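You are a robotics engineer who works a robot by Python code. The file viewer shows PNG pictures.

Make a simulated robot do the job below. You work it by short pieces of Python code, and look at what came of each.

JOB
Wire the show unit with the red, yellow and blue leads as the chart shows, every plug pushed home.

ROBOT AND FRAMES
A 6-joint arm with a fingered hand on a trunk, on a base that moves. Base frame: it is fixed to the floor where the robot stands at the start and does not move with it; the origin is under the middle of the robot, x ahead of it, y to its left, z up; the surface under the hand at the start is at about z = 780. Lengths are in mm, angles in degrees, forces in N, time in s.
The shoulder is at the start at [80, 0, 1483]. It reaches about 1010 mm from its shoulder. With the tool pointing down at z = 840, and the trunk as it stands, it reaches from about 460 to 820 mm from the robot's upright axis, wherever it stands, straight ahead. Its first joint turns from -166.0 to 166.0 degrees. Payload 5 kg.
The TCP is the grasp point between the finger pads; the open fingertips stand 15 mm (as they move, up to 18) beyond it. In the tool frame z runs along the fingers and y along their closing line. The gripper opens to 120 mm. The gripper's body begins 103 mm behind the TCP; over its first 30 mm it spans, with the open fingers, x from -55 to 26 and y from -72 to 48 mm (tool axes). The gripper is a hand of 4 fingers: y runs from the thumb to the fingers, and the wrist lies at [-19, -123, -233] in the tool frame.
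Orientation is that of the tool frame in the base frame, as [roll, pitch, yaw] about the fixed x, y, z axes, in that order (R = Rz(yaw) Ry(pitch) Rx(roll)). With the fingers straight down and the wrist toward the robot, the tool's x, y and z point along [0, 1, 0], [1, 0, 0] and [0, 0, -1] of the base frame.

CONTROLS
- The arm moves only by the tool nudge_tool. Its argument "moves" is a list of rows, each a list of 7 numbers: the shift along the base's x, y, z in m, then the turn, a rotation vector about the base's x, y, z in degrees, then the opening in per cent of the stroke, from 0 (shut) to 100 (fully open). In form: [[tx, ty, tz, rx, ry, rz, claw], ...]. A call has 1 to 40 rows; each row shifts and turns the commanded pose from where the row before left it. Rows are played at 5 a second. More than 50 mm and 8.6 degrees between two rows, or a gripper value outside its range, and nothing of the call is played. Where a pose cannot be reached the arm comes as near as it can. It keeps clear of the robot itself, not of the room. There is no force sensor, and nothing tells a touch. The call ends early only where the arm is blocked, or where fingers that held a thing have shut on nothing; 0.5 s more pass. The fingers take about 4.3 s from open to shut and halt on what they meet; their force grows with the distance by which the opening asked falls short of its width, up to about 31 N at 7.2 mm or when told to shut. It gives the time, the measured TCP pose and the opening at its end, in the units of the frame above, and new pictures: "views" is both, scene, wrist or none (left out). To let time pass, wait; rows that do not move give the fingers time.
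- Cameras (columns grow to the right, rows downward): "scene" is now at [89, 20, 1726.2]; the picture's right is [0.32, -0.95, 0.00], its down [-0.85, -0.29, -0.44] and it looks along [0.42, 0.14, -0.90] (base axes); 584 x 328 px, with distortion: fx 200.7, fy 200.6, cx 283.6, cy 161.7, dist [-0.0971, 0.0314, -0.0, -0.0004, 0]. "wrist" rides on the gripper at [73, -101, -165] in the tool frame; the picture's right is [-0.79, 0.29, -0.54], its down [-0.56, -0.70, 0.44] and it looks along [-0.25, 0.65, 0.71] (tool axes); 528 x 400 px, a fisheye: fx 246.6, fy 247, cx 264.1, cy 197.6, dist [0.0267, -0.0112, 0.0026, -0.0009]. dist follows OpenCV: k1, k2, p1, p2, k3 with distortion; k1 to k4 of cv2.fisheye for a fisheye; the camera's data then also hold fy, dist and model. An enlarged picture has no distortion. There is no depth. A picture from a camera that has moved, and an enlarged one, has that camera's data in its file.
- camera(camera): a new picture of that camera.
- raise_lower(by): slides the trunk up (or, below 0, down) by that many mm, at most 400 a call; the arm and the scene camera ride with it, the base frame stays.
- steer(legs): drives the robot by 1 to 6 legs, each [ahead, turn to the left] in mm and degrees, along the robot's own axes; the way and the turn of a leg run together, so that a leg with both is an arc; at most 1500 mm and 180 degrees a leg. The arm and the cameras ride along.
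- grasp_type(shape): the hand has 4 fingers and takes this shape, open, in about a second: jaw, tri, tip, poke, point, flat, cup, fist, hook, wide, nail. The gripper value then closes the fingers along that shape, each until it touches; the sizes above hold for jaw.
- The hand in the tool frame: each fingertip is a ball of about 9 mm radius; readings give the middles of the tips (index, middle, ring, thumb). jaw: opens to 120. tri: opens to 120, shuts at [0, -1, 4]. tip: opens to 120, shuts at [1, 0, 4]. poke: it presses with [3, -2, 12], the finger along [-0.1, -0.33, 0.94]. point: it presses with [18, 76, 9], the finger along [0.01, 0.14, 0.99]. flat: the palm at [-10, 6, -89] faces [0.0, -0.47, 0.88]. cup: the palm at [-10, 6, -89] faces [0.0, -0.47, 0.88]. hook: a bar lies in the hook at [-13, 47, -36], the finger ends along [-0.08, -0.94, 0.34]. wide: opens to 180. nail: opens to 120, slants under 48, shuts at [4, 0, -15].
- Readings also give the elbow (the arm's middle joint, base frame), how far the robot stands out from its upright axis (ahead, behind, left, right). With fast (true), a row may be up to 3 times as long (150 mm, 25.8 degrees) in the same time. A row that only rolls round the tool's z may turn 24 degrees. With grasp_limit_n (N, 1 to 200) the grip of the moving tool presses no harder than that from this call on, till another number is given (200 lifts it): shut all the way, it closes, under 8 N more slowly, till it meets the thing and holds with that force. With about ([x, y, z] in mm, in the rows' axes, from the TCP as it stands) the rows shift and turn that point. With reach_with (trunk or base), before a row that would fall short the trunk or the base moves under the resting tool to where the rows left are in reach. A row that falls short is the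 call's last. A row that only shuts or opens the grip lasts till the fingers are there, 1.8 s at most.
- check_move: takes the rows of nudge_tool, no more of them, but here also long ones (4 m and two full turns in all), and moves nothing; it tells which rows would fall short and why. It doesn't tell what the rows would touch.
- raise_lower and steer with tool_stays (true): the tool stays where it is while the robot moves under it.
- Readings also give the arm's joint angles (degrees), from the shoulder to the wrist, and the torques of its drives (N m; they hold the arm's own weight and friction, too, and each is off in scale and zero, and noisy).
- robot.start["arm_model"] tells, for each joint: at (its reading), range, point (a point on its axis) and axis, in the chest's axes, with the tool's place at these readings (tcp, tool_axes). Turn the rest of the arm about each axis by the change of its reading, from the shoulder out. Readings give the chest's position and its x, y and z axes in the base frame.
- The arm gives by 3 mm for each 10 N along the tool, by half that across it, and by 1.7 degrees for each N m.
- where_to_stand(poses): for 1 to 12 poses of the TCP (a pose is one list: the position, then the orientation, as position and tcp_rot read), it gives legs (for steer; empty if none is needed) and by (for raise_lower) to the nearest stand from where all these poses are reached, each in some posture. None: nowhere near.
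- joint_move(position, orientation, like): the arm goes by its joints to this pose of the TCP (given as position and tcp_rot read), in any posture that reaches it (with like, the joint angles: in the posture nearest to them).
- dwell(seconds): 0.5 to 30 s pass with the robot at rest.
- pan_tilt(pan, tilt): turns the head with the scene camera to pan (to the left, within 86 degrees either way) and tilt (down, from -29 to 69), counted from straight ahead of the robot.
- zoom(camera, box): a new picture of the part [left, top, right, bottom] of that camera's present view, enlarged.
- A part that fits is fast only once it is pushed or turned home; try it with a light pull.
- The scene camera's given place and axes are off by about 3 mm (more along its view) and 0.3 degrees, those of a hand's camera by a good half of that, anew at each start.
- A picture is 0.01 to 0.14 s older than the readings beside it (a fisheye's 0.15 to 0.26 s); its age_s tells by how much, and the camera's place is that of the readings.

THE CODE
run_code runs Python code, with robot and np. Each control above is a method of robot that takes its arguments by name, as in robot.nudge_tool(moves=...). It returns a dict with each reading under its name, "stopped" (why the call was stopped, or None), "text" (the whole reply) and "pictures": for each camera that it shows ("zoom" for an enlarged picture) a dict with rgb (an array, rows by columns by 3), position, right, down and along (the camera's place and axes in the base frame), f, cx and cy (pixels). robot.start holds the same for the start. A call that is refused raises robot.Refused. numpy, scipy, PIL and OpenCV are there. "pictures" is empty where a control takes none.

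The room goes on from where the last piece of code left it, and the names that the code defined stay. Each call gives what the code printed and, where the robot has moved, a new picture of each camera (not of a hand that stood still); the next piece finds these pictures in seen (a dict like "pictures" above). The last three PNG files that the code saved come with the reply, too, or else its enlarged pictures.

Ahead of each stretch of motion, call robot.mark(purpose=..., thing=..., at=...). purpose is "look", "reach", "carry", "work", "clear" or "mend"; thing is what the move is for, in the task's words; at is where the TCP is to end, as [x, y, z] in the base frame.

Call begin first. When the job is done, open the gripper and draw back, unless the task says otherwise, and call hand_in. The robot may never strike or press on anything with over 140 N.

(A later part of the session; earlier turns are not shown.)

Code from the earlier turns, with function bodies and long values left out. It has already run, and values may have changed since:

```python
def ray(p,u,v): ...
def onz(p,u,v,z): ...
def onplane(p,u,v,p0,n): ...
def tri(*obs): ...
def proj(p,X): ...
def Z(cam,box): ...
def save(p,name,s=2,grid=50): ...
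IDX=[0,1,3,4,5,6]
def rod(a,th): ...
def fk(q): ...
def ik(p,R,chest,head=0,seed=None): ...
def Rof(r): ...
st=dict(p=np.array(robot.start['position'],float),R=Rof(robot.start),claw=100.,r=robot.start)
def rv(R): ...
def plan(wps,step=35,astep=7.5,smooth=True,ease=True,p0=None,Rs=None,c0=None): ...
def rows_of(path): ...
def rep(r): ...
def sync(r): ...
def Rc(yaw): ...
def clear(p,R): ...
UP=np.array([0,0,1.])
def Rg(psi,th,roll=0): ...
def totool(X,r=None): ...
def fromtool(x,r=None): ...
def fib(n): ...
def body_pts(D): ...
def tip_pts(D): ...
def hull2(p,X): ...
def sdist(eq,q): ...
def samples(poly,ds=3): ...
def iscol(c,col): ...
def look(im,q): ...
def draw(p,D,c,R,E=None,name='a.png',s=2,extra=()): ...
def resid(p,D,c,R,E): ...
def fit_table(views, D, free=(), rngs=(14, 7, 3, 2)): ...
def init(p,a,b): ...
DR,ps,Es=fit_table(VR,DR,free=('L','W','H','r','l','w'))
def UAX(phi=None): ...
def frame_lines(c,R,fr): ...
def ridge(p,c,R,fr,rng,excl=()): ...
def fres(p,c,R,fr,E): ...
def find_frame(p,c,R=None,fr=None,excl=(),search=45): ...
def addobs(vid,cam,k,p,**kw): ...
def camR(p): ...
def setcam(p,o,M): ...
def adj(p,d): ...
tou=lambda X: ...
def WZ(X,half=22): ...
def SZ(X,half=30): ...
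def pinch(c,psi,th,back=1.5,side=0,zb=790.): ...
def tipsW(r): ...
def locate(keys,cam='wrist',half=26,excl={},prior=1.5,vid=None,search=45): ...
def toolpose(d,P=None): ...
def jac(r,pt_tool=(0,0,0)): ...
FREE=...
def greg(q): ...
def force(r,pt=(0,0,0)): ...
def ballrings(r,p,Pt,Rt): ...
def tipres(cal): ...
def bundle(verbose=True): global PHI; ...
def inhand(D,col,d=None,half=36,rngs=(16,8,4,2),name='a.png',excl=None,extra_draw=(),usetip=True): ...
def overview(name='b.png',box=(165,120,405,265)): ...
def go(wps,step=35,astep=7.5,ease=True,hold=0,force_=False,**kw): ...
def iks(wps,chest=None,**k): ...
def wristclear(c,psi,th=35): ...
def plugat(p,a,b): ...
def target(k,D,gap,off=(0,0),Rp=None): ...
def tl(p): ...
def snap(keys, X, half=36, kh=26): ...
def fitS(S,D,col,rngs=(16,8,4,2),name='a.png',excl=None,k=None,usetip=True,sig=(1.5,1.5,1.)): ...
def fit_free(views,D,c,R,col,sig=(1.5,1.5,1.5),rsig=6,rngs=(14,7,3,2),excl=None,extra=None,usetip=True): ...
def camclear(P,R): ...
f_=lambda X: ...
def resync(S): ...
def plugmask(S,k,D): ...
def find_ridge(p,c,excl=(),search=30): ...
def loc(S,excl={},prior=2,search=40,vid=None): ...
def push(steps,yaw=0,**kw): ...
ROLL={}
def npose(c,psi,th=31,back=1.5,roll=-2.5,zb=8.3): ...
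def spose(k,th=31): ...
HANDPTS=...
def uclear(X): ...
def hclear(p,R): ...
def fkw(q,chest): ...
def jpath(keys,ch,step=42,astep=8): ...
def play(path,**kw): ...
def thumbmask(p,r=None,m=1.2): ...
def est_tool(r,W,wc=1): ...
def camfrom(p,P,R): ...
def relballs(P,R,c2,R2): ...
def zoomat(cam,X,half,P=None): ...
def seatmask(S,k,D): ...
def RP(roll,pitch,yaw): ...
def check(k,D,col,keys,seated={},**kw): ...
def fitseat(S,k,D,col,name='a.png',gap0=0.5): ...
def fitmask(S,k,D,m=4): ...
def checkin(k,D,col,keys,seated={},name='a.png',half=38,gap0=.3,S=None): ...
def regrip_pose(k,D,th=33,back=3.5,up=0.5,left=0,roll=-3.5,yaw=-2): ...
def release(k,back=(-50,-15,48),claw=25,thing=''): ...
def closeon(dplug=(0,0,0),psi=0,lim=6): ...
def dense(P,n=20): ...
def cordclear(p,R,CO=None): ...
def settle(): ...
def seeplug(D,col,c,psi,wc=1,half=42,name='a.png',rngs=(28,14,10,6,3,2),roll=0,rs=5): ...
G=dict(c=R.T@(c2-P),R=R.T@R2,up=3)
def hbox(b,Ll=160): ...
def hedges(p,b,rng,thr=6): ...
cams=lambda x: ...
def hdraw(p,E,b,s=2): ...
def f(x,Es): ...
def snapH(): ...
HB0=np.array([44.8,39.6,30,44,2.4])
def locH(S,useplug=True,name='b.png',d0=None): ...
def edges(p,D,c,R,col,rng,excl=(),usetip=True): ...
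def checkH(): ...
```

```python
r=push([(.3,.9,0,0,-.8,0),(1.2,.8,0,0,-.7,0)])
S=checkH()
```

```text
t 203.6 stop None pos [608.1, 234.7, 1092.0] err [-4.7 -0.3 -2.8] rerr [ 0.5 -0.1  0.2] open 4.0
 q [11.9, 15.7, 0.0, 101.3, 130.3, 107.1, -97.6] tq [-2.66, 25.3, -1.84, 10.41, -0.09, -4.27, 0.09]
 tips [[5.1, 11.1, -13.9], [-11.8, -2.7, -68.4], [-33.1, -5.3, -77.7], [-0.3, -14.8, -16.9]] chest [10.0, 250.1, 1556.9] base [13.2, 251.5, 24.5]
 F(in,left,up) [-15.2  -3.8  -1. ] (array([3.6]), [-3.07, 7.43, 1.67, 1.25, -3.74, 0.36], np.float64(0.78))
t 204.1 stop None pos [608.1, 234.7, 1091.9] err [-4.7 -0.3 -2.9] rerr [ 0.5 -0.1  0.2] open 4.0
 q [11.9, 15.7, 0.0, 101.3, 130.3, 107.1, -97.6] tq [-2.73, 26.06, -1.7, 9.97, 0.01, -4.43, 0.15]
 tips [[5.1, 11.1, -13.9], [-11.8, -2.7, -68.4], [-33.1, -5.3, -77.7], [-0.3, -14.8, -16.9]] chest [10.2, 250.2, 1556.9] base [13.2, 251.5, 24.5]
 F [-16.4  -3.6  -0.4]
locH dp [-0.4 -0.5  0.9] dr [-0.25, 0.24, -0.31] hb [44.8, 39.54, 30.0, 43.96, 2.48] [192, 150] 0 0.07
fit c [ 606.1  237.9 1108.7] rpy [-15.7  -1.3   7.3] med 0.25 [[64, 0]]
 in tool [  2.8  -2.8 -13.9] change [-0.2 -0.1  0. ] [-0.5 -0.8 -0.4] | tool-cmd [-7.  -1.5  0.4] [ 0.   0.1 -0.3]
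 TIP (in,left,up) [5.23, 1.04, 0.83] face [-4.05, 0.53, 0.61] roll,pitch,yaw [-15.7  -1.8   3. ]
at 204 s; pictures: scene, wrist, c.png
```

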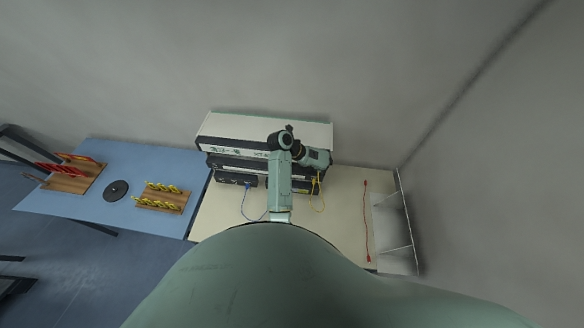

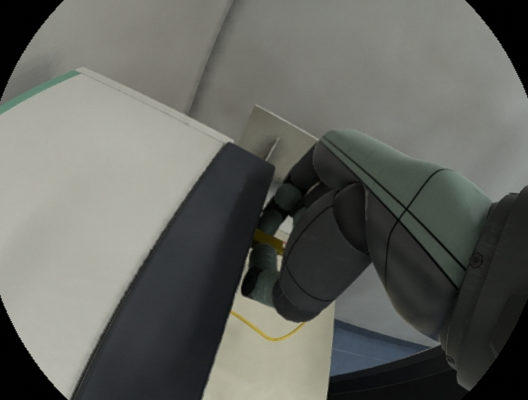

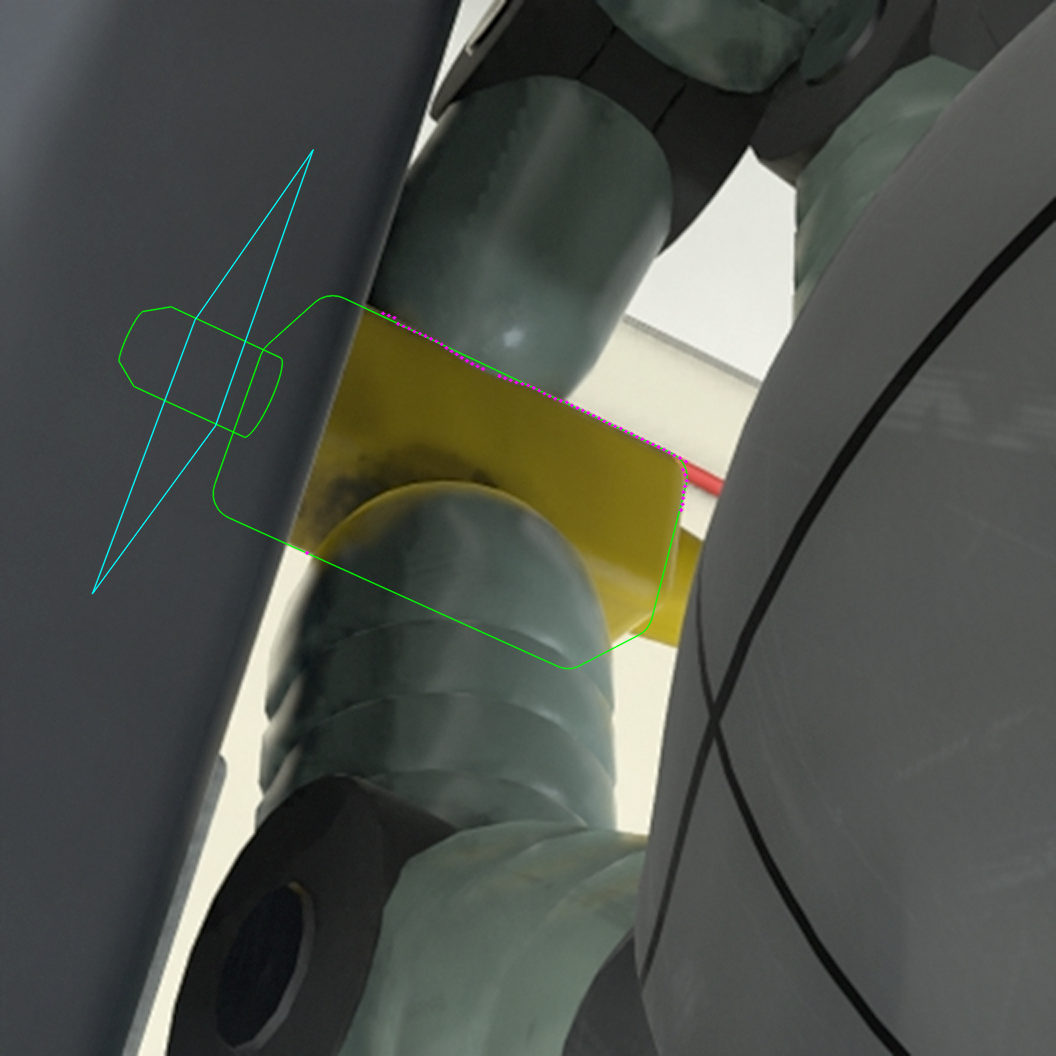

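```python
r=push([(.5,.6,.3,0,0,-1.2),(1.5,.5,.2,0,0,-1.2)])
S=checkH()
```

```text
t 204.9 stop None pos [612.5, 236.3, 1092.0] err [-2.3  0.1 -3.3] rerr [ 0.4 -0.2 -0.1] open 4.5
 q [11.6, 17.1, 0.0, 99.4, 129.7, 108.7, -95.4] tq [-0.49, 24.59, -1.42, 9.52, -0.5, -3.65, 0.17]
 tips [[5.1, 11.1, -13.9], [-11.8, -2.7, -68.4], [-33.1, -5.3, -77.7], [2.6, -15.1, -17.2]] chest [10.7, 250.7, 1556.9] base [13.2, 251.5, 24.5]
 F(in,left,up) [-14.   -0.3   0.8] (array([2.1]), [-0.9, 6.22, 0.83, 0.85, -3.18, 0.44], np.float64(0.78))
t 205.4 stop None pos [612.5, 236.3, 1092.0] err [-2.3  0.1 -3.3] rerr [ 0.4 -0.1 -0. ] open 4.5
 q [11.6, 17.1, 0.0, 99.4, 129.7, 108.7, -95.5] tq [-1.75, 24.11, -0.78, 9.78, -0.46, -3.73, 0.12]
 tips [[5.1, 11.1, -13.9], [-11.8, -2.7, -68.4], [-33.1, -5.3, -77.7], [2.6, -15.1, -17.2]] chest [10.6, 250.8, 1556.9] base [13.1, 251.5, 24.5]
 F [-13.7  -1.6   0. ]
locH dp [-1.7 -0.7  1.6] dr [-0.05, 0.03, 0.02] hb [44.8, 39.52, 30.0, 43.89, 2.49] [190, 146] 0 0.07
fit c [ 609.2  239.8 1108. ] rpy [-14.4  -4.1   5. ] med 0.49 [[52, 0]]
 in tool [  3.   -3.2 -13.7] change [ 0.2  0.4 -0.1] [ 1.3 -2.5 -0.8] | tool-cmd [-6.2 -1.3 -0.6] [ 0.  -0.  -0.1]
 TIP (in,left,up) [8.36, 1.71, 1.24] face [-0.92, 1.58, 0.58] roll,pitch,yaw [-14.4  -4.2   0.3]
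at 205 s; pictures: scene, wrist, c.png
```

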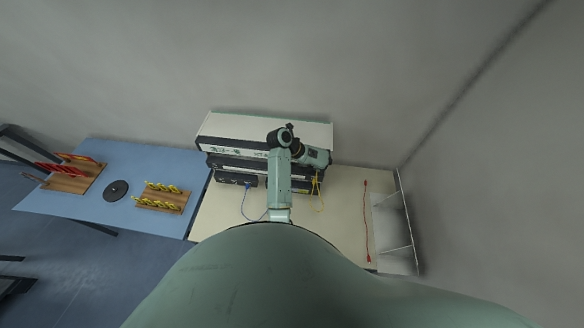

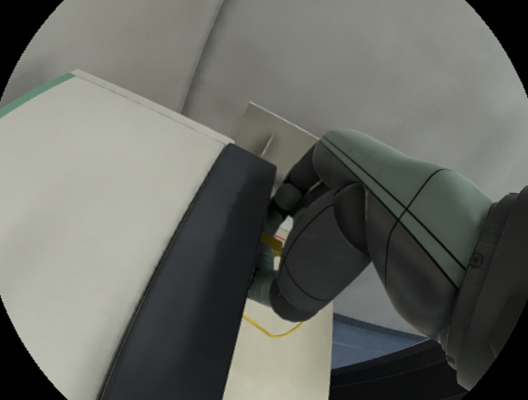

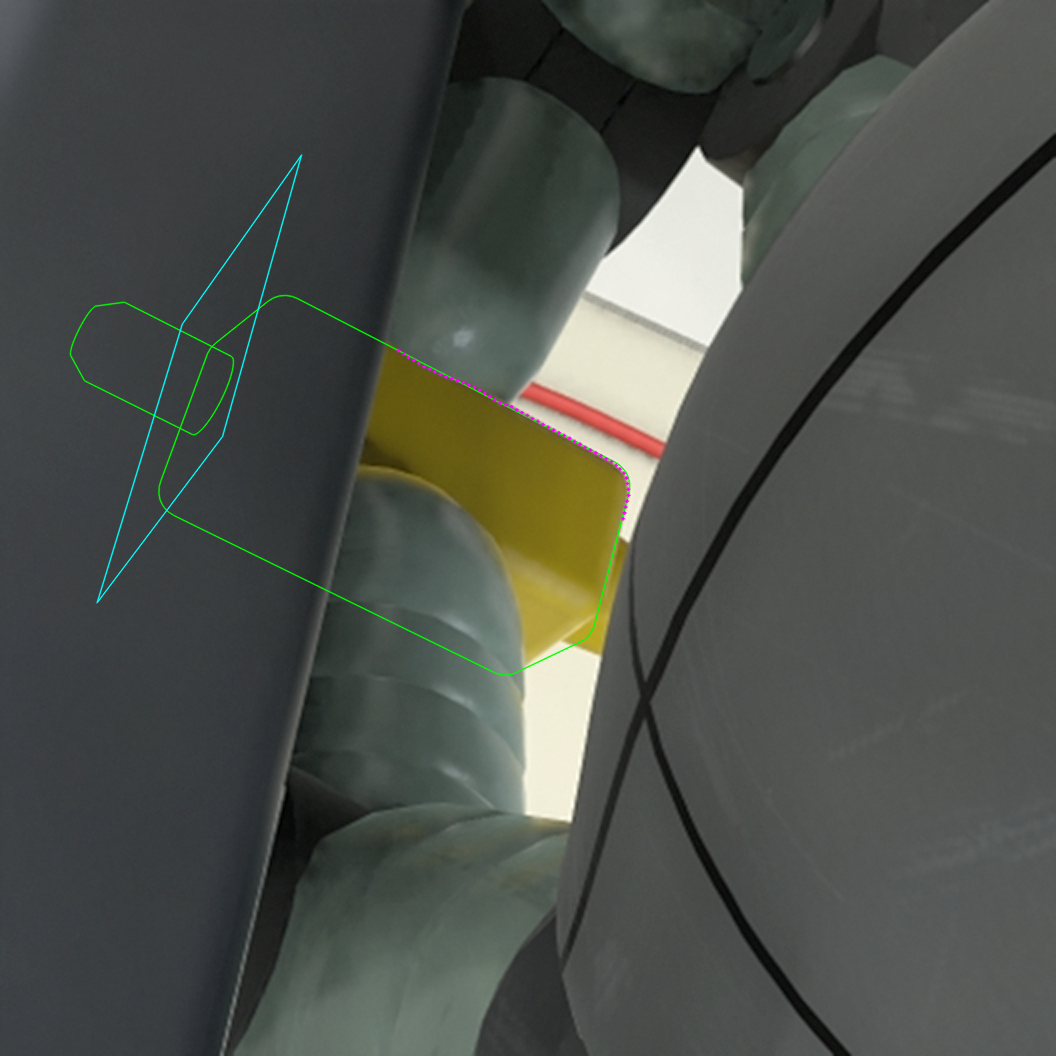

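```python
r=push([(1.5,-.3,0,0,-.4,1),(2,0,0,0,-.3,.8)])
S=checkH()
```

```text
t 206.3 stop None pos [613.4, 237.5, 1093.4] err [-4.9  1.4 -1.9] rerr [0.4 0.1 0.1] open 4.5
 q [11.8, 16.5, 0.0, 100.3, 130.3, 107.1, -96.5] tq [-2.31, 25.75, -1.99, 9.75, 0.18, -4.77, 0.19]
 tips [[5.1, 11.1, -13.9], [-11.8, -2.7, -68.4], [-33.1, -5.3, -77.7], [2.6, -15.1, -17.2]] chest [10.1, 251.9, 1557.1] base [13.1, 251.5, 24.5]
 F(in,left,up) [-18.6  -2.6   1.4] (array([0.6]), [-2.72, 7.56, 1.0, 1.53, -4.25, 0.46], np.float64(0.78))
t 206.8 stop None pos [613.6, 235.6, 1091.3] err [-4.7 -0.5 -4. ] rerr [ 0.5  0.  -0. ] open 5.0
 q [11.8, 16.5, 0.0, 100.1, 130.4, 107.1, -96.3] tq [-1.96, 25.38, -1.57, 9.83, -0.37, -3.88, -0.02]
 tips [[6.4, 10.3, -14.7], [-11.8, -2.7, -68.4], [-33.1, -5.3, -77.7], [0.3, -14.0, -18.1]] chest [10.6, 251.5, 1556.9] base [13.2, 251.5, 24.5]
 F [-13.8  -2.7  -0.5]
locH dp [-0.9 -0.1  0.3] dr [-0.05, 0.04, -0.15] hb [44.8, 39.58, 30.0, 44.0, 2.41] [38, 141] 0 0.05
fit c [ 610.3  239.7 1107. ] rpy [-14.4  -1.2   8.5] med 0.24 [[41, 0]]
 in tool [  1.4  -1.7 -14.7] change [-1.7 -1.4  0.7] [-0.3  2.9  2.7] | tool-cmd [-6.6  0.1 -2.5] [ 0.4  0.1 -0.2]
 TIP (in,left,up) [9.48, 2.96, -0.92] face [0.21, 2.25, -1.11] roll,pitch,yaw [-14.4  -1.8   4.2]
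at 207 s; pictures: scene, wrist, c.png
```

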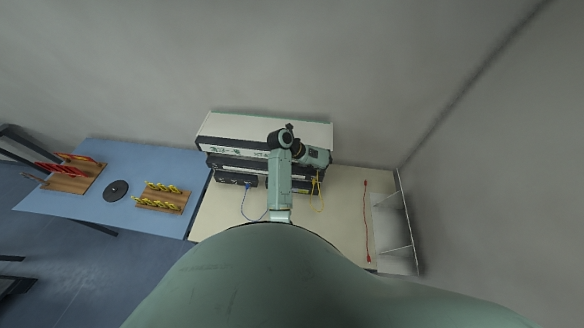

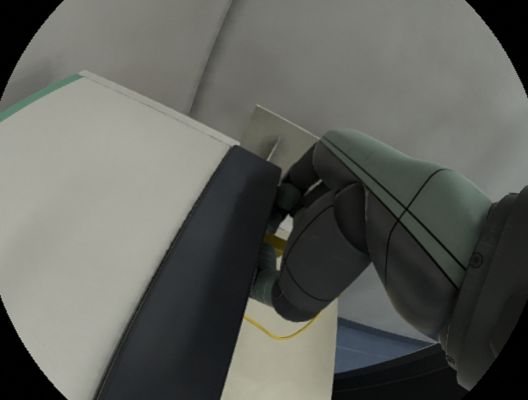

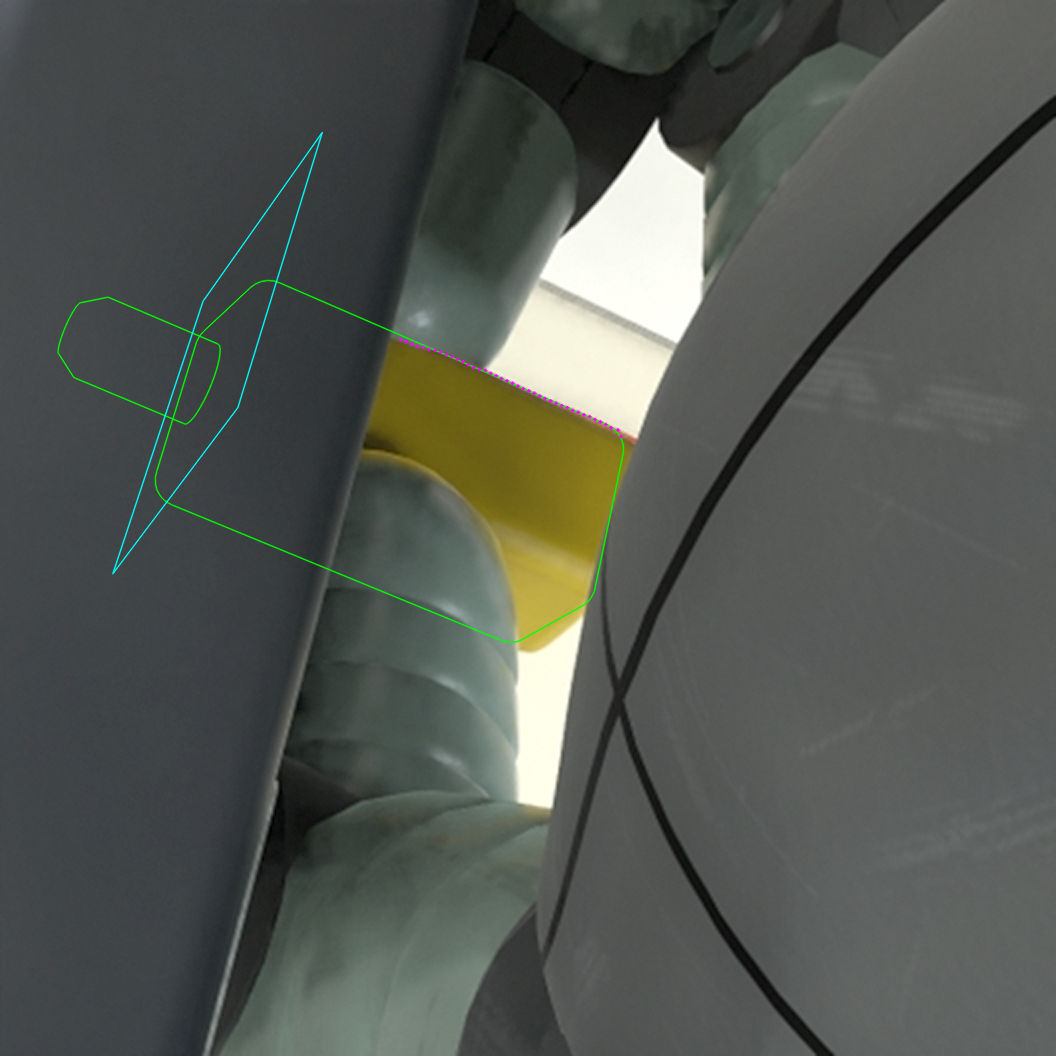

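```python
r=push([(-4.5,-1.1,0),(-4,-1.1,0),(-2.2,0,0)])
G.update(c=np.array([4.,-2.6,-13.8]),R=S['Rt'].T@RP(-14.4,-1,1))
S=checkH()
```

```text
t 207.5 stop None pos [613.3, 236.0, 1091.9] err [ 5.5  2.8 -3.4] rerr [0.5 0.1 0.2] open 5.0
 q [11.8, 15.8, 0.0, 101.4, 130.3, 107.3, -96.9] tq [-0.71, 16.84, -1.74, 9.18, -1.4, 0.34, -0.4]
 tips [[6.4, 10.3, -14.7], [-11.8, -2.7, -68.4], [-33.1, -5.3, -77.7], [2.5, -14.3, -18.0]] chest [14.2, 252.1, 1555.7] base [13.4, 251.6, 24.5]
 F(in,left,up) [ 4.6 -2.4 -2.1] (array([0.5]), [-1.12, -1.05, 0.45, -0.06, 0.87, -0.13], np.float64(0.78))
t 208.0 stop None pos [613.2, 236.0, 1091.9] err [ 5.4  2.8 -3.4] rerr [0.5 0.2 0.3] open 5.2
 q [11.8, 15.9, 0.0, 101.3, 130.3, 107.3, -97.0] tq [-0.39, 17.71, -1.5, 8.98, -1.58, 0.4, -0.38]
 tips [[6.4, 10.3, -14.7], [-11.8, -2.7, -68.4], [-33.1, -5.3, -77.7], [2.5, -14.3, -18.0]] chest [14.1, 251.9, 1555.7] base [13.2, 251.6, 24.5]
 F [ 4.8 -1.8 -2.6]
locH dp [-1.3 -1.   1.5] dr [-0.08, 0.05, -0.01] hb [44.79, 39.52, 30.0, 44.03, 2.47] [168, 137] 0 0.06
fit c [ 609.7  238.1 1108.9] rpy [-18.2   1.4   6.8] med 0.31 [[56, 0]]
 in tool [  2.3  -1.6 -14.5] change [-1.8 -0.9  0.3] [-3.8  1.7  2. ] | tool-cmd [ 2.5  0.9 -0.6] [0.3 0.3 0.1]
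 TIP (in,left,up) [8.79, 0.72, -0.11] face [-0.5, 0.28, 0.12] roll,pitch,yaw [-18.3   1.    2.9]
at 208 s; pictures: scene, wrist, c.png
```

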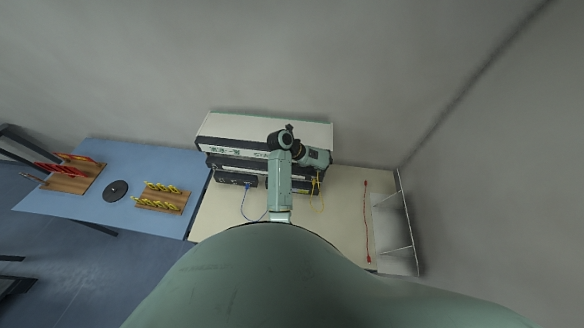

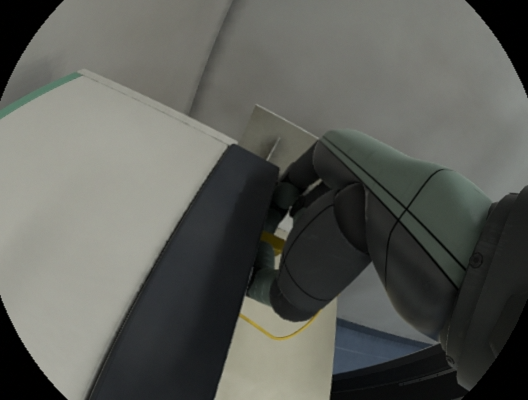

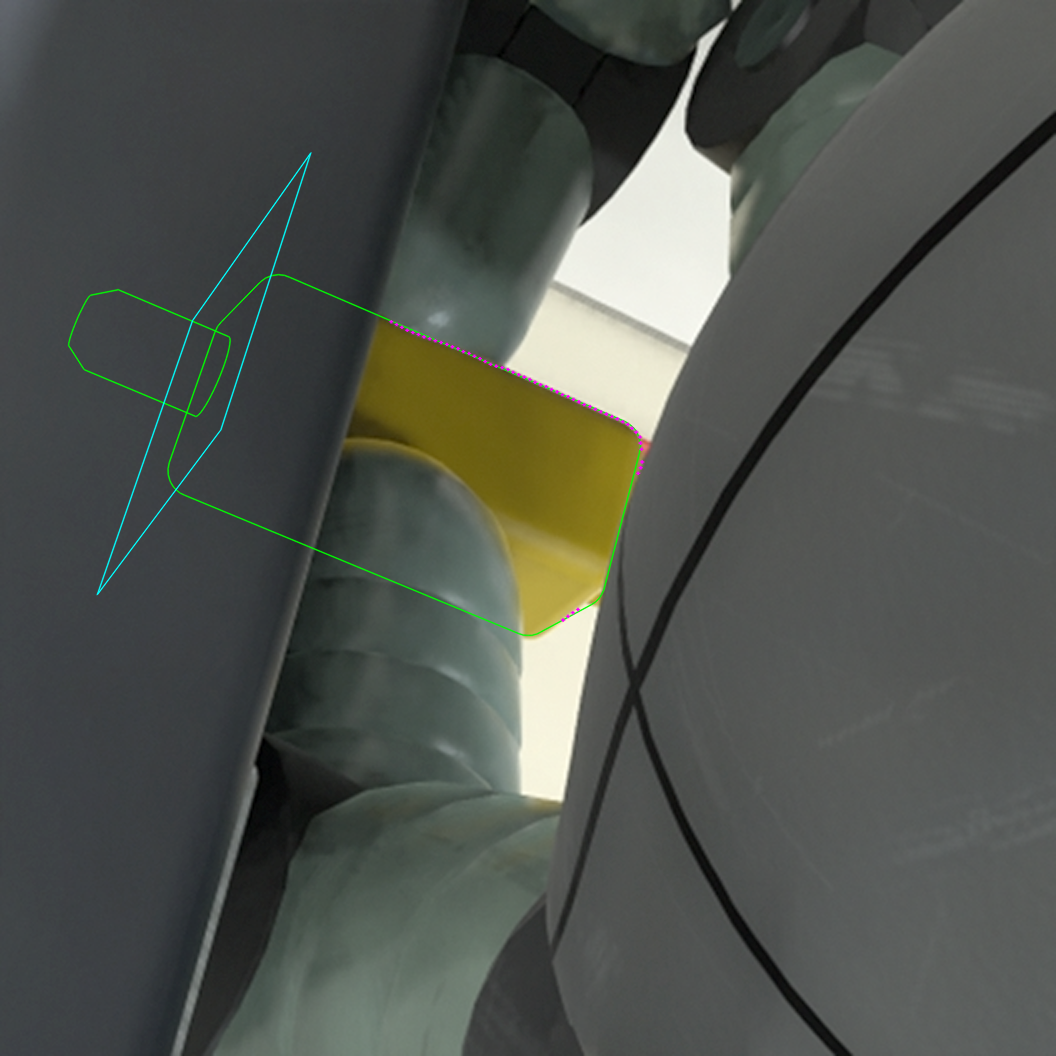

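```python
U=UAX()
Pb=st['p']+U@np.array([-42,-18,42.])
robot.mark(purpose='clear',thing='yellow plug in header IN',at=Pb.tolist())
d=U@[2,0,0]
r=robot.nudge_tool(moves=[[*map(float,d/1000),0,0,0,0],[0,0,0,0,0,0,23]]);st['claw']=23;st['p']=st['p']+d
r=go([(st['p']+U@[-8,0,14],None),(Pb,Rg(-2,24,-12),None,22)],step=12);r=settle();FREE.append((r['joint angles'],r['joint torques']))
ROLL['hdr']=-15
S=checkin('hdr',DR,'yellow',['hdr'],{'hdr':DR})
ov=overview('b.png',(270,145,430,270))
```

```text
t 211.4 stop None pos [569.7, 215.8, 1134.4] err [ 2.5  3.6 -2.9] rerr [0.4 0.2 0.6] open 28.6
 q [10.5, 6.4, 0.0, 117.1, 125.1, 103.5, -92.4] tq [-0.44, 13.76, -2.01, 8.33, -1.42, -0.75, -0.27]
 tips [[4.4, 22.8, -15.4], [-12.1, -4.5, -56.3], [-32.8, -8.3, -66.0], [2.5, -24.5, -17.2]] chest [13.2, 251.9, 1556.8] base [13.2, 251.5, 24.5]
t 211.9 stop None pos [569.5, 215.8, 1134.0] err [ 2.3  3.6 -3.3] rerr [0.4 0.2 0.5] open 28.6
 q [10.5, 6.4, 0.0, 117.0, 125.0, 103.5, -92.3] tq [0.78, 14.01, -1.75, 8.39, -1.35, -0.81, -0.25]
 tips [[4.4, 22.8, -15.4], [-12.1, -4.5, -56.3], [-32.8, -8.3, -66.0], [2.5, -24.5, -17.2]] chest [13.2, 252.0, 1556.8] base [13.2, 251.5, 24.5]
loc dp [-0.5 -1.7  0.2] dr [0.04, -0.01, -0.13] rms 0.19 [[55, 14, 21, 28]]
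fit c [ 610.1  238.  1108.6] rpy [-16.4   0.3   5.8] med 0.01 [[112, 0]]
 SEAT face [-0.11, -0.08, 0.13] [-16.4   0.1   1.7] | tool-cmd [ 1.2  0.5 -1.5] camclear 42.3
 balls in plug frame [array([-48.9, -51.2,  33.9]), array([-45.3,  -4.2,  38.7])]
at 212 s; pictures: scene, wrist, a.png, b.png
```

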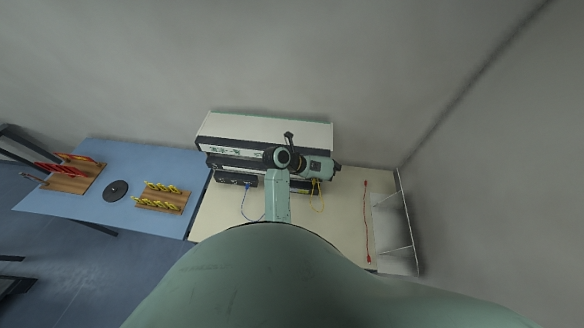

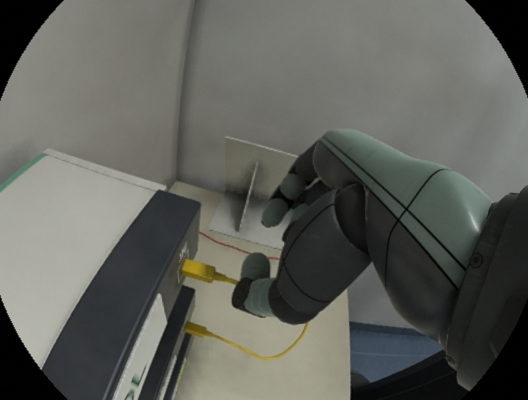

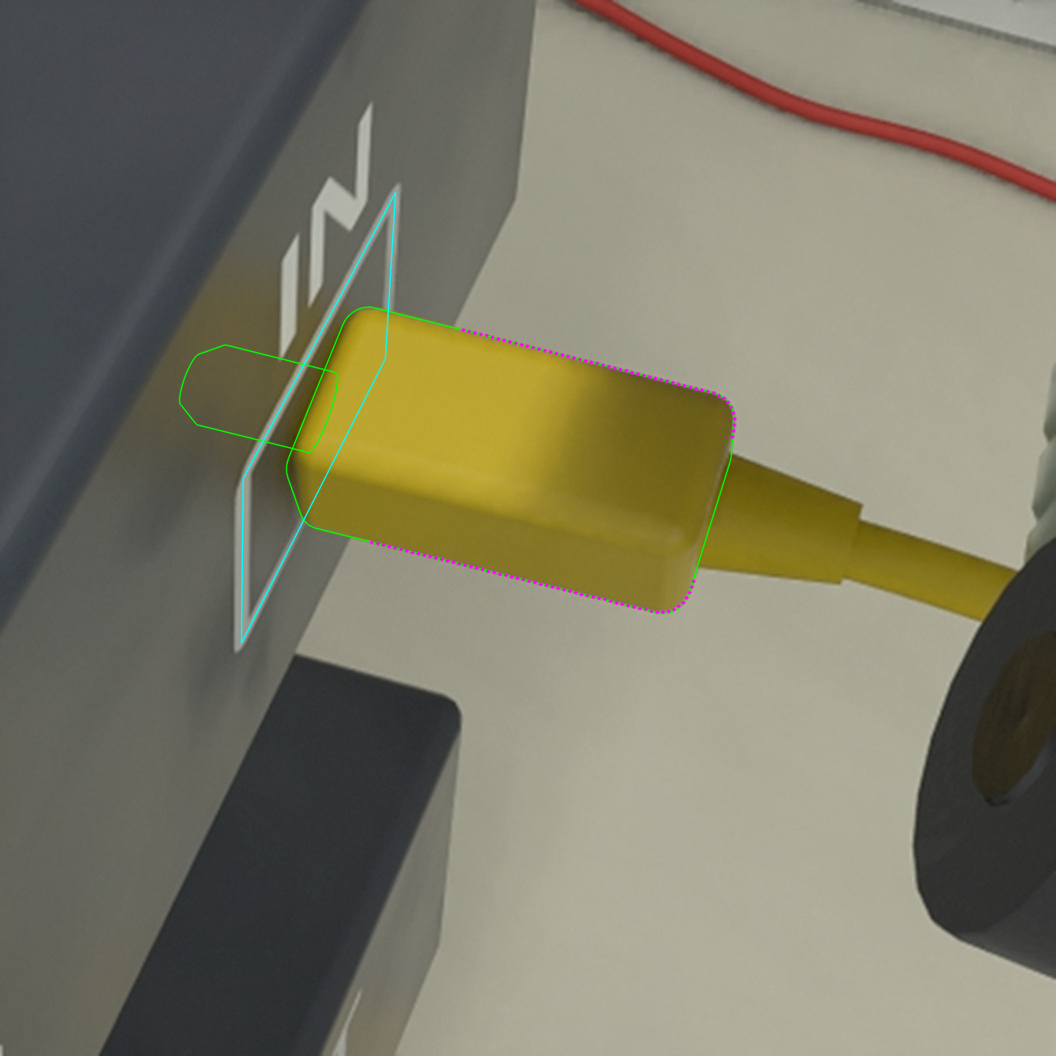

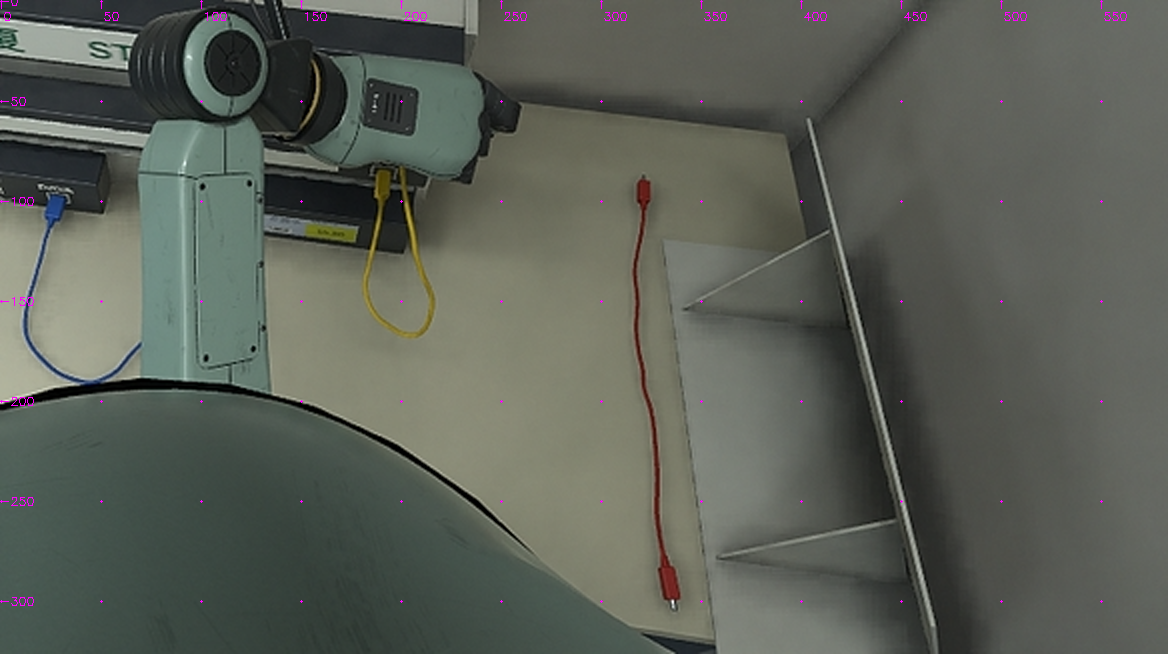

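```python
wz=adj(Z('wrist',[170,200,370,400]),S['d']);save(wz,'c.png')
sp=SZ([768,-68,788],18);save(sp,'a.png')
print([onz(ov,u,v,786).round(0)[:2].tolist() for u,v in [(321,96),(318,130),(319,170),(327,215),(329,265),(334,291)]])
print('foot',onz(ov,332,120,787),onz(ov,357,320,787),'gusset',onz(ov,342,154,787),onz(ov,359,278,787),'top corner',onz(ov,404,59,1056),'table corner',onz(ov,393,67,782))
```

```text
[[767.0, -71.0], [675.0, -63.0], [579.0, -64.0], [485.0, -79.0], [388.0, -80.0], [343.0, -89.0]]
foot [707.2 -94.6 787. ] [ 302.5 -127.7  787. ] gusset [ 627.1 -113.8  787. ] [ 376.1 -135.5  787. ] top corner [ 706.4 -129.8 1056. ] table corner [ 891.4 -248.   782. ]
at 212 s; pictures: c.png, a.png
```

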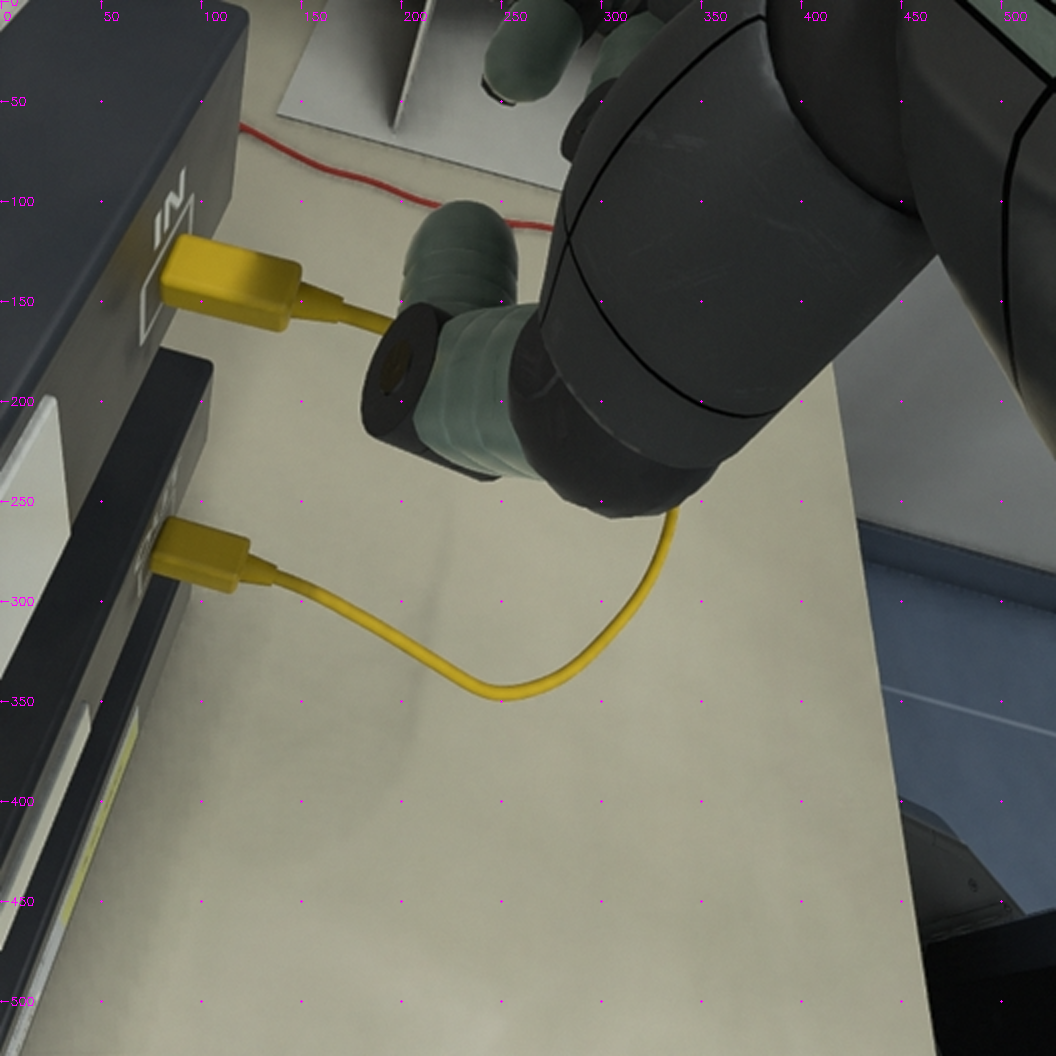

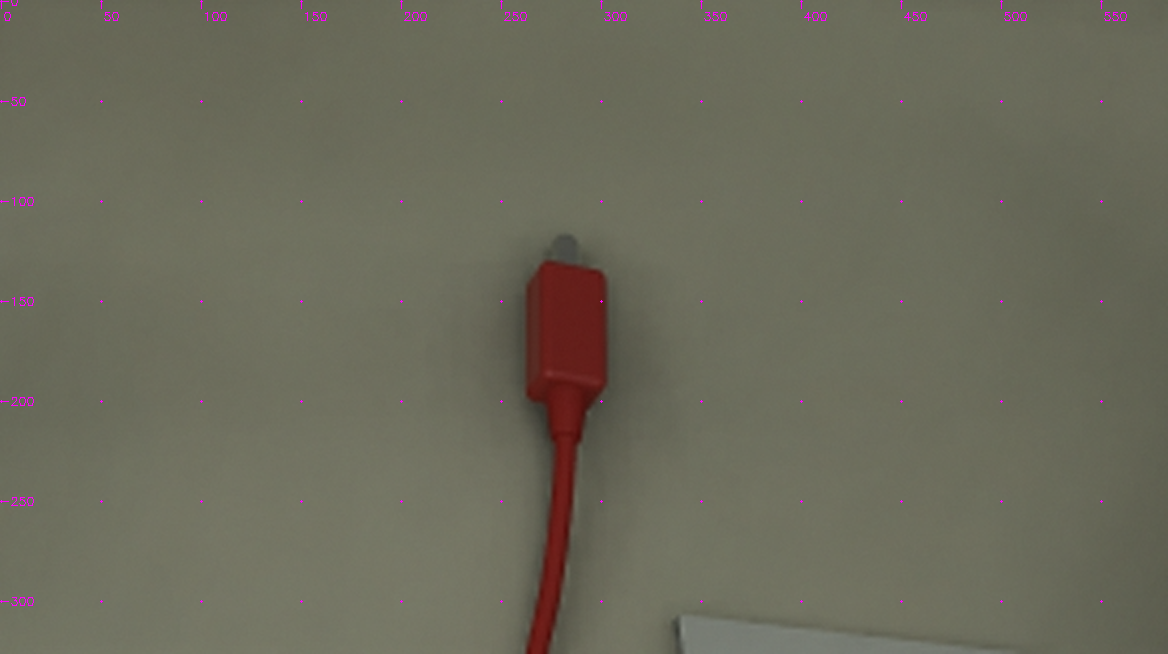

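```python
sL=dense([(190,100),(187,120),(183,140),(186,154),(196,164),(208,167),(215,160),(216,148),(209,125),(204,100),(201,84)])
YL=[]
for u,v in [(150,292),(200,318),(250,346),(285,334),(315,303),(336,256)]:
    o=min((tri((wz,u,v),(ov,a,b)) for a,b in sL[:125]),key=lambda o:o[1].sum());YL.append(o[0]);print(u,v,o)
print([onz(ov,u,v,z).round(0).tolist() for u,v,z in [(215,160,1010),(216,148,1045),(209,125,1075),(204,100,1095),(201,84,1103)]])
x_,y_,ps_=init(sp,(283,166),(282,120))
c,R2,Es=fit_free([sp],DR,np.array([x_,y_,788.]),rod(UP,ps_),'red',sig=(4,4,.3),rsig=np.array([1.5,2.5,8]),rngs=(10,6,4,3,2),usetip=False);psi=np.degrees(np.arctan2(R2[1,0],R2[0,0]))
Pg,Rgp=npose(c,psi-2,th=29,roll=-2.5,zb=7.3,back=2.5);print(Pg,[(Pg+Rgp@np.array(x)).round(0).tolist()+[rr] for x,rr in HANDPTS])
sd=np.array([30,40,0,40,130,70,-60.])
for cz in (1556,1500,1450,1420,1400,1370):
    print(cz,ik(Pg,Rgp,[13.2,251.5,cz],24.5,seed=sd)[0])
print(st['r']['text'])
```

```text
150 292 (array([583.2, 151.3, 707.4]), array([0.1, 0.1]))
200 318 (array([530.1, 187.6, 797.6]), array([0.1, 0.1]))
250 346 (array([500.5, 228.7, 908.1]), array([0.6, 0.6]))
285 334 (array([484.4, 225.7, 938.9]), array([0., 0.]))
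315 303 (array([468.5, 204.3, 946.7]), array([0.1, 0.1]))
336 256 (array([ 504.5,  244.9, 1093.2]), array([0., 0.]))
[[457.0, 184.0, 1010.0], [463.0, 189.0, 1045.0], [487.0, 207.0, 1075.0], [520.0, 222.0, 1095.0], [544.0, 231.0, 1103.0]]
fit c [765.9 -72.2 788. ] rpy [-0.2  0.6 -1.1] med 0.01 [[52, 0]]
[767.6 -73.9 774.3] [[764.0, -94.0, 780.0, 14], [767.0, -49.0, 778.0, 14], [750.0, -121.0, 820.0, 14], [714.0, -103.0, 839.0, 18], [684.0, -92.0, 832.0, 20], [727.0, -88.0, 867.0, 20], [756.0, -17.0, 809.0, 15], [731.0, -18.0, 853.0, 22], [711.0, -59.0, 805.0, 14], [698.0, -36.0, 871.0, 38], [675.0, 7.0, 906.0, 36], [645.0, 64.0, 963.0, 56], [758.0, 46.0, 962.0, 19], [721.0, 36.0, 947.0, 12]]
1556 (array([ 48.6,  39.6,   0. ,  11.9, 112.4,  22.6, -46.3]), np.float64(88.63047317487586))
1500 (array([ 47.8,  42.3,   0. ,  11.9, 115.3,  25.8, -49.4]), np.float64(51.41355297923189))
1450 (array([ 46.8,  45.2,   0. ,  11.9, 118.6,  30. , -53. ]), np.float64(20.640323049156457))
1420 (array([ 46.2,  47.2,   0. ,  11.9, 121. ,  33.3, -55.6]), np.float64(3.6023027127852307))
1400 (array([ 46. ,  40.9,   0. ,  28.7, 132.1,  40.1, -69.4]), np.float64(8.919626575189012e-13))
1370 (array([ 46. ,  36.9,   0. ,  41.8, 138.9,  46.6, -78.7]), np.float64(9.3641956451484e-13))
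clock: 211.9
position: [569.5, 215.8, 1134.0]
tcp_rot: [167.4, -23.3, 3.6]
opening: 28.6
shape: nail
fingertips: [[4.4, 22.8, -15.4], [-12.1, -4.5, -56.3], [-32.8, -8.3, -66.0], [2.5, -24.5, -17.2]]
joint angles: [10.5, 6.4, 0.0, 117.0, 125.0, 103.5, -92.3]
joint torques: [0.78, 14.01, -1.75, 8.39, -1.35, -0.81, -0.25]
elbow: [166.3, 307.1, 1159.1]
trunk travel left (down, up): [-836.0, 4.0]
robot x, y, heading: [13.2, 251.5, 24.5]
stands out: [574.0, 296.0, 338.0, 338.0]
chest position: [13.2, 252.0, 1556.8]
chest axes: [[0.9094, 0.4159, 0.0], [-0.4159, 0.9094, 0.0], [0.0, -0.0001, 1.0]]
head pan, tilt: [-11.9, 55.1]
at 212 s; pictures: none, as the robot has not moved
```

```python
CORD=dense([[596,237.5,960],[560,238,955],[530,237,935],[500,229,912],[480,220,935],[465,200,960],[457,184,1010],[463,189,1045],[487,207,1075],[520,222,1097],[560,233,1107],[596,237,1108]],4)
CH=[13.2,251.5,1390]
sd=np.array([10,10,0,90,130,80,-60.])
for y_ in (50,120,200,300):
    best=[]
    for x_ in (420,460,500):
      for z_ in (830,900):
        for ps_ in (-20,5,30):
            for th,ro in ((29,0),(45,0),(45,-20),(60,-10)):
                p=np.array([x_,y_,z_]);R=Rg(ps_,th,ro);cc=cordclear(p,R)[0]
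                if cc<20: continue
                q,e=ik(p,R,CH,24.5,seed=sd)[0]
                if e<.1 and q[1]>-12 and q[5]<113 and q[4]<160: best.append((x_,z_,ps_,th,ro,cc,q[IDX].round(0).tolist()))
    print(y_);[print('  ',b) for b in best[:14]]
```

```text
50
   (460, 900, -20, 29, 0, 30, [39.0, -8.0, 124.0, 140.0, 91.0, -84.0])
   (500, 900, 5, 29, 0, 31, [49.0, -9.0, 124.0, 160.0, 75.0, -111.0])
120
   (460, 830, -20, 29, 0, 30, [25.0, -12.0, 115.0, 136.0, 90.0, -66.0])
   (500, 830, -20, 45, -20, 32, [14.0, -10.0, 97.0, 109.0, 83.0, -45.0])
200
   (460, 830, -20, 29, 0, 40, [10.0, -10.0, 114.0, 133.0, 101.0, -56.0])
   (460, 830, -20, 45, -20, 61, [-2.0, -11.0, 99.0, 110.0, 99.0, -40.0])
   (460, 900, -20, 45, -20, 24, [-2.0, -12.0, 111.0, 108.0, 103.0, -51.0])
   (500, 830, -20, 45, 0, 35, [7.0, -11.0, 107.0, 125.0, 89.0, -39.0])
   (500, 830, -20, 45, -20, 26, [1.0, -6.0, 94.0, 109.0, 96.0, -41.0])
   (500, 830, -20, 60, -10, 54, [0.0, -12.0, 95.0, 106.0, 86.0, -21.0])
300
   (460, 830, -20, 29, 0, 72, [-6.0, -5.0, 109.0, 133.0, 112.0, -45.0])
   (460, 830, -20, 45, 0, 84, [-13.0, -9.0, 106.0, 124.0, 106.0, -28.0])
   (460, 830, -20, 45, -20, 80, [-17.0, -3.0, 91.0, 112.0, 113.0, -35.0])
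   (460, 830, -20, 60, -10, 92, [-20.0, -9.0, 92.0, 109.0, 105.0, -16.0])
   (460, 900, -20, 45, 0, 59, [-13.0, -8.0, 117.0, 121.0, 112.0, -39.0])
   (460, 900, -20, 60, -10, 60, [-20.0, -10.0, 105.0, 106.0, 109.0, -27.0])
   (500, 830, -20, 29, 0, 44, [-3.0, -0.0, 104.0, 133.0, 110.0, -47.0])
   (500, 830, -20, 45, 0, 55, [-9.0, -5.0, 101.0, 124.0, 102.0, -30.0])
   (500, 830, -20, 45, -20, 53, [-13.0, 1.0, 87.0, 111.0, 109.0, -36.0])
   (500, 830, -20, 60, -10, 63, [-15.0, -4.0, 88.0, 108.0, 101.0, -17.0])
   (500, 830, 5, 29, 0, 31, [-0.0, -11.0, 114.0, 136.0, 90.0, -66.0])
   (500, 900, -20, 45, 0, 33, [-9.0, -4.0, 112.0, 121.0, 109.0, -41.0])
   (500, 900, -20, 45, -20, 42, [-13.0, 0.0, 99.0, 107.0, 113.0, -48.0])
   (500, 900, -20, 60, -10, 42, [-15.0, -6.0, 101.0, 106.0, 104.0, -29.0])
at 212 s; pictures: none, as the robot has not moved
```

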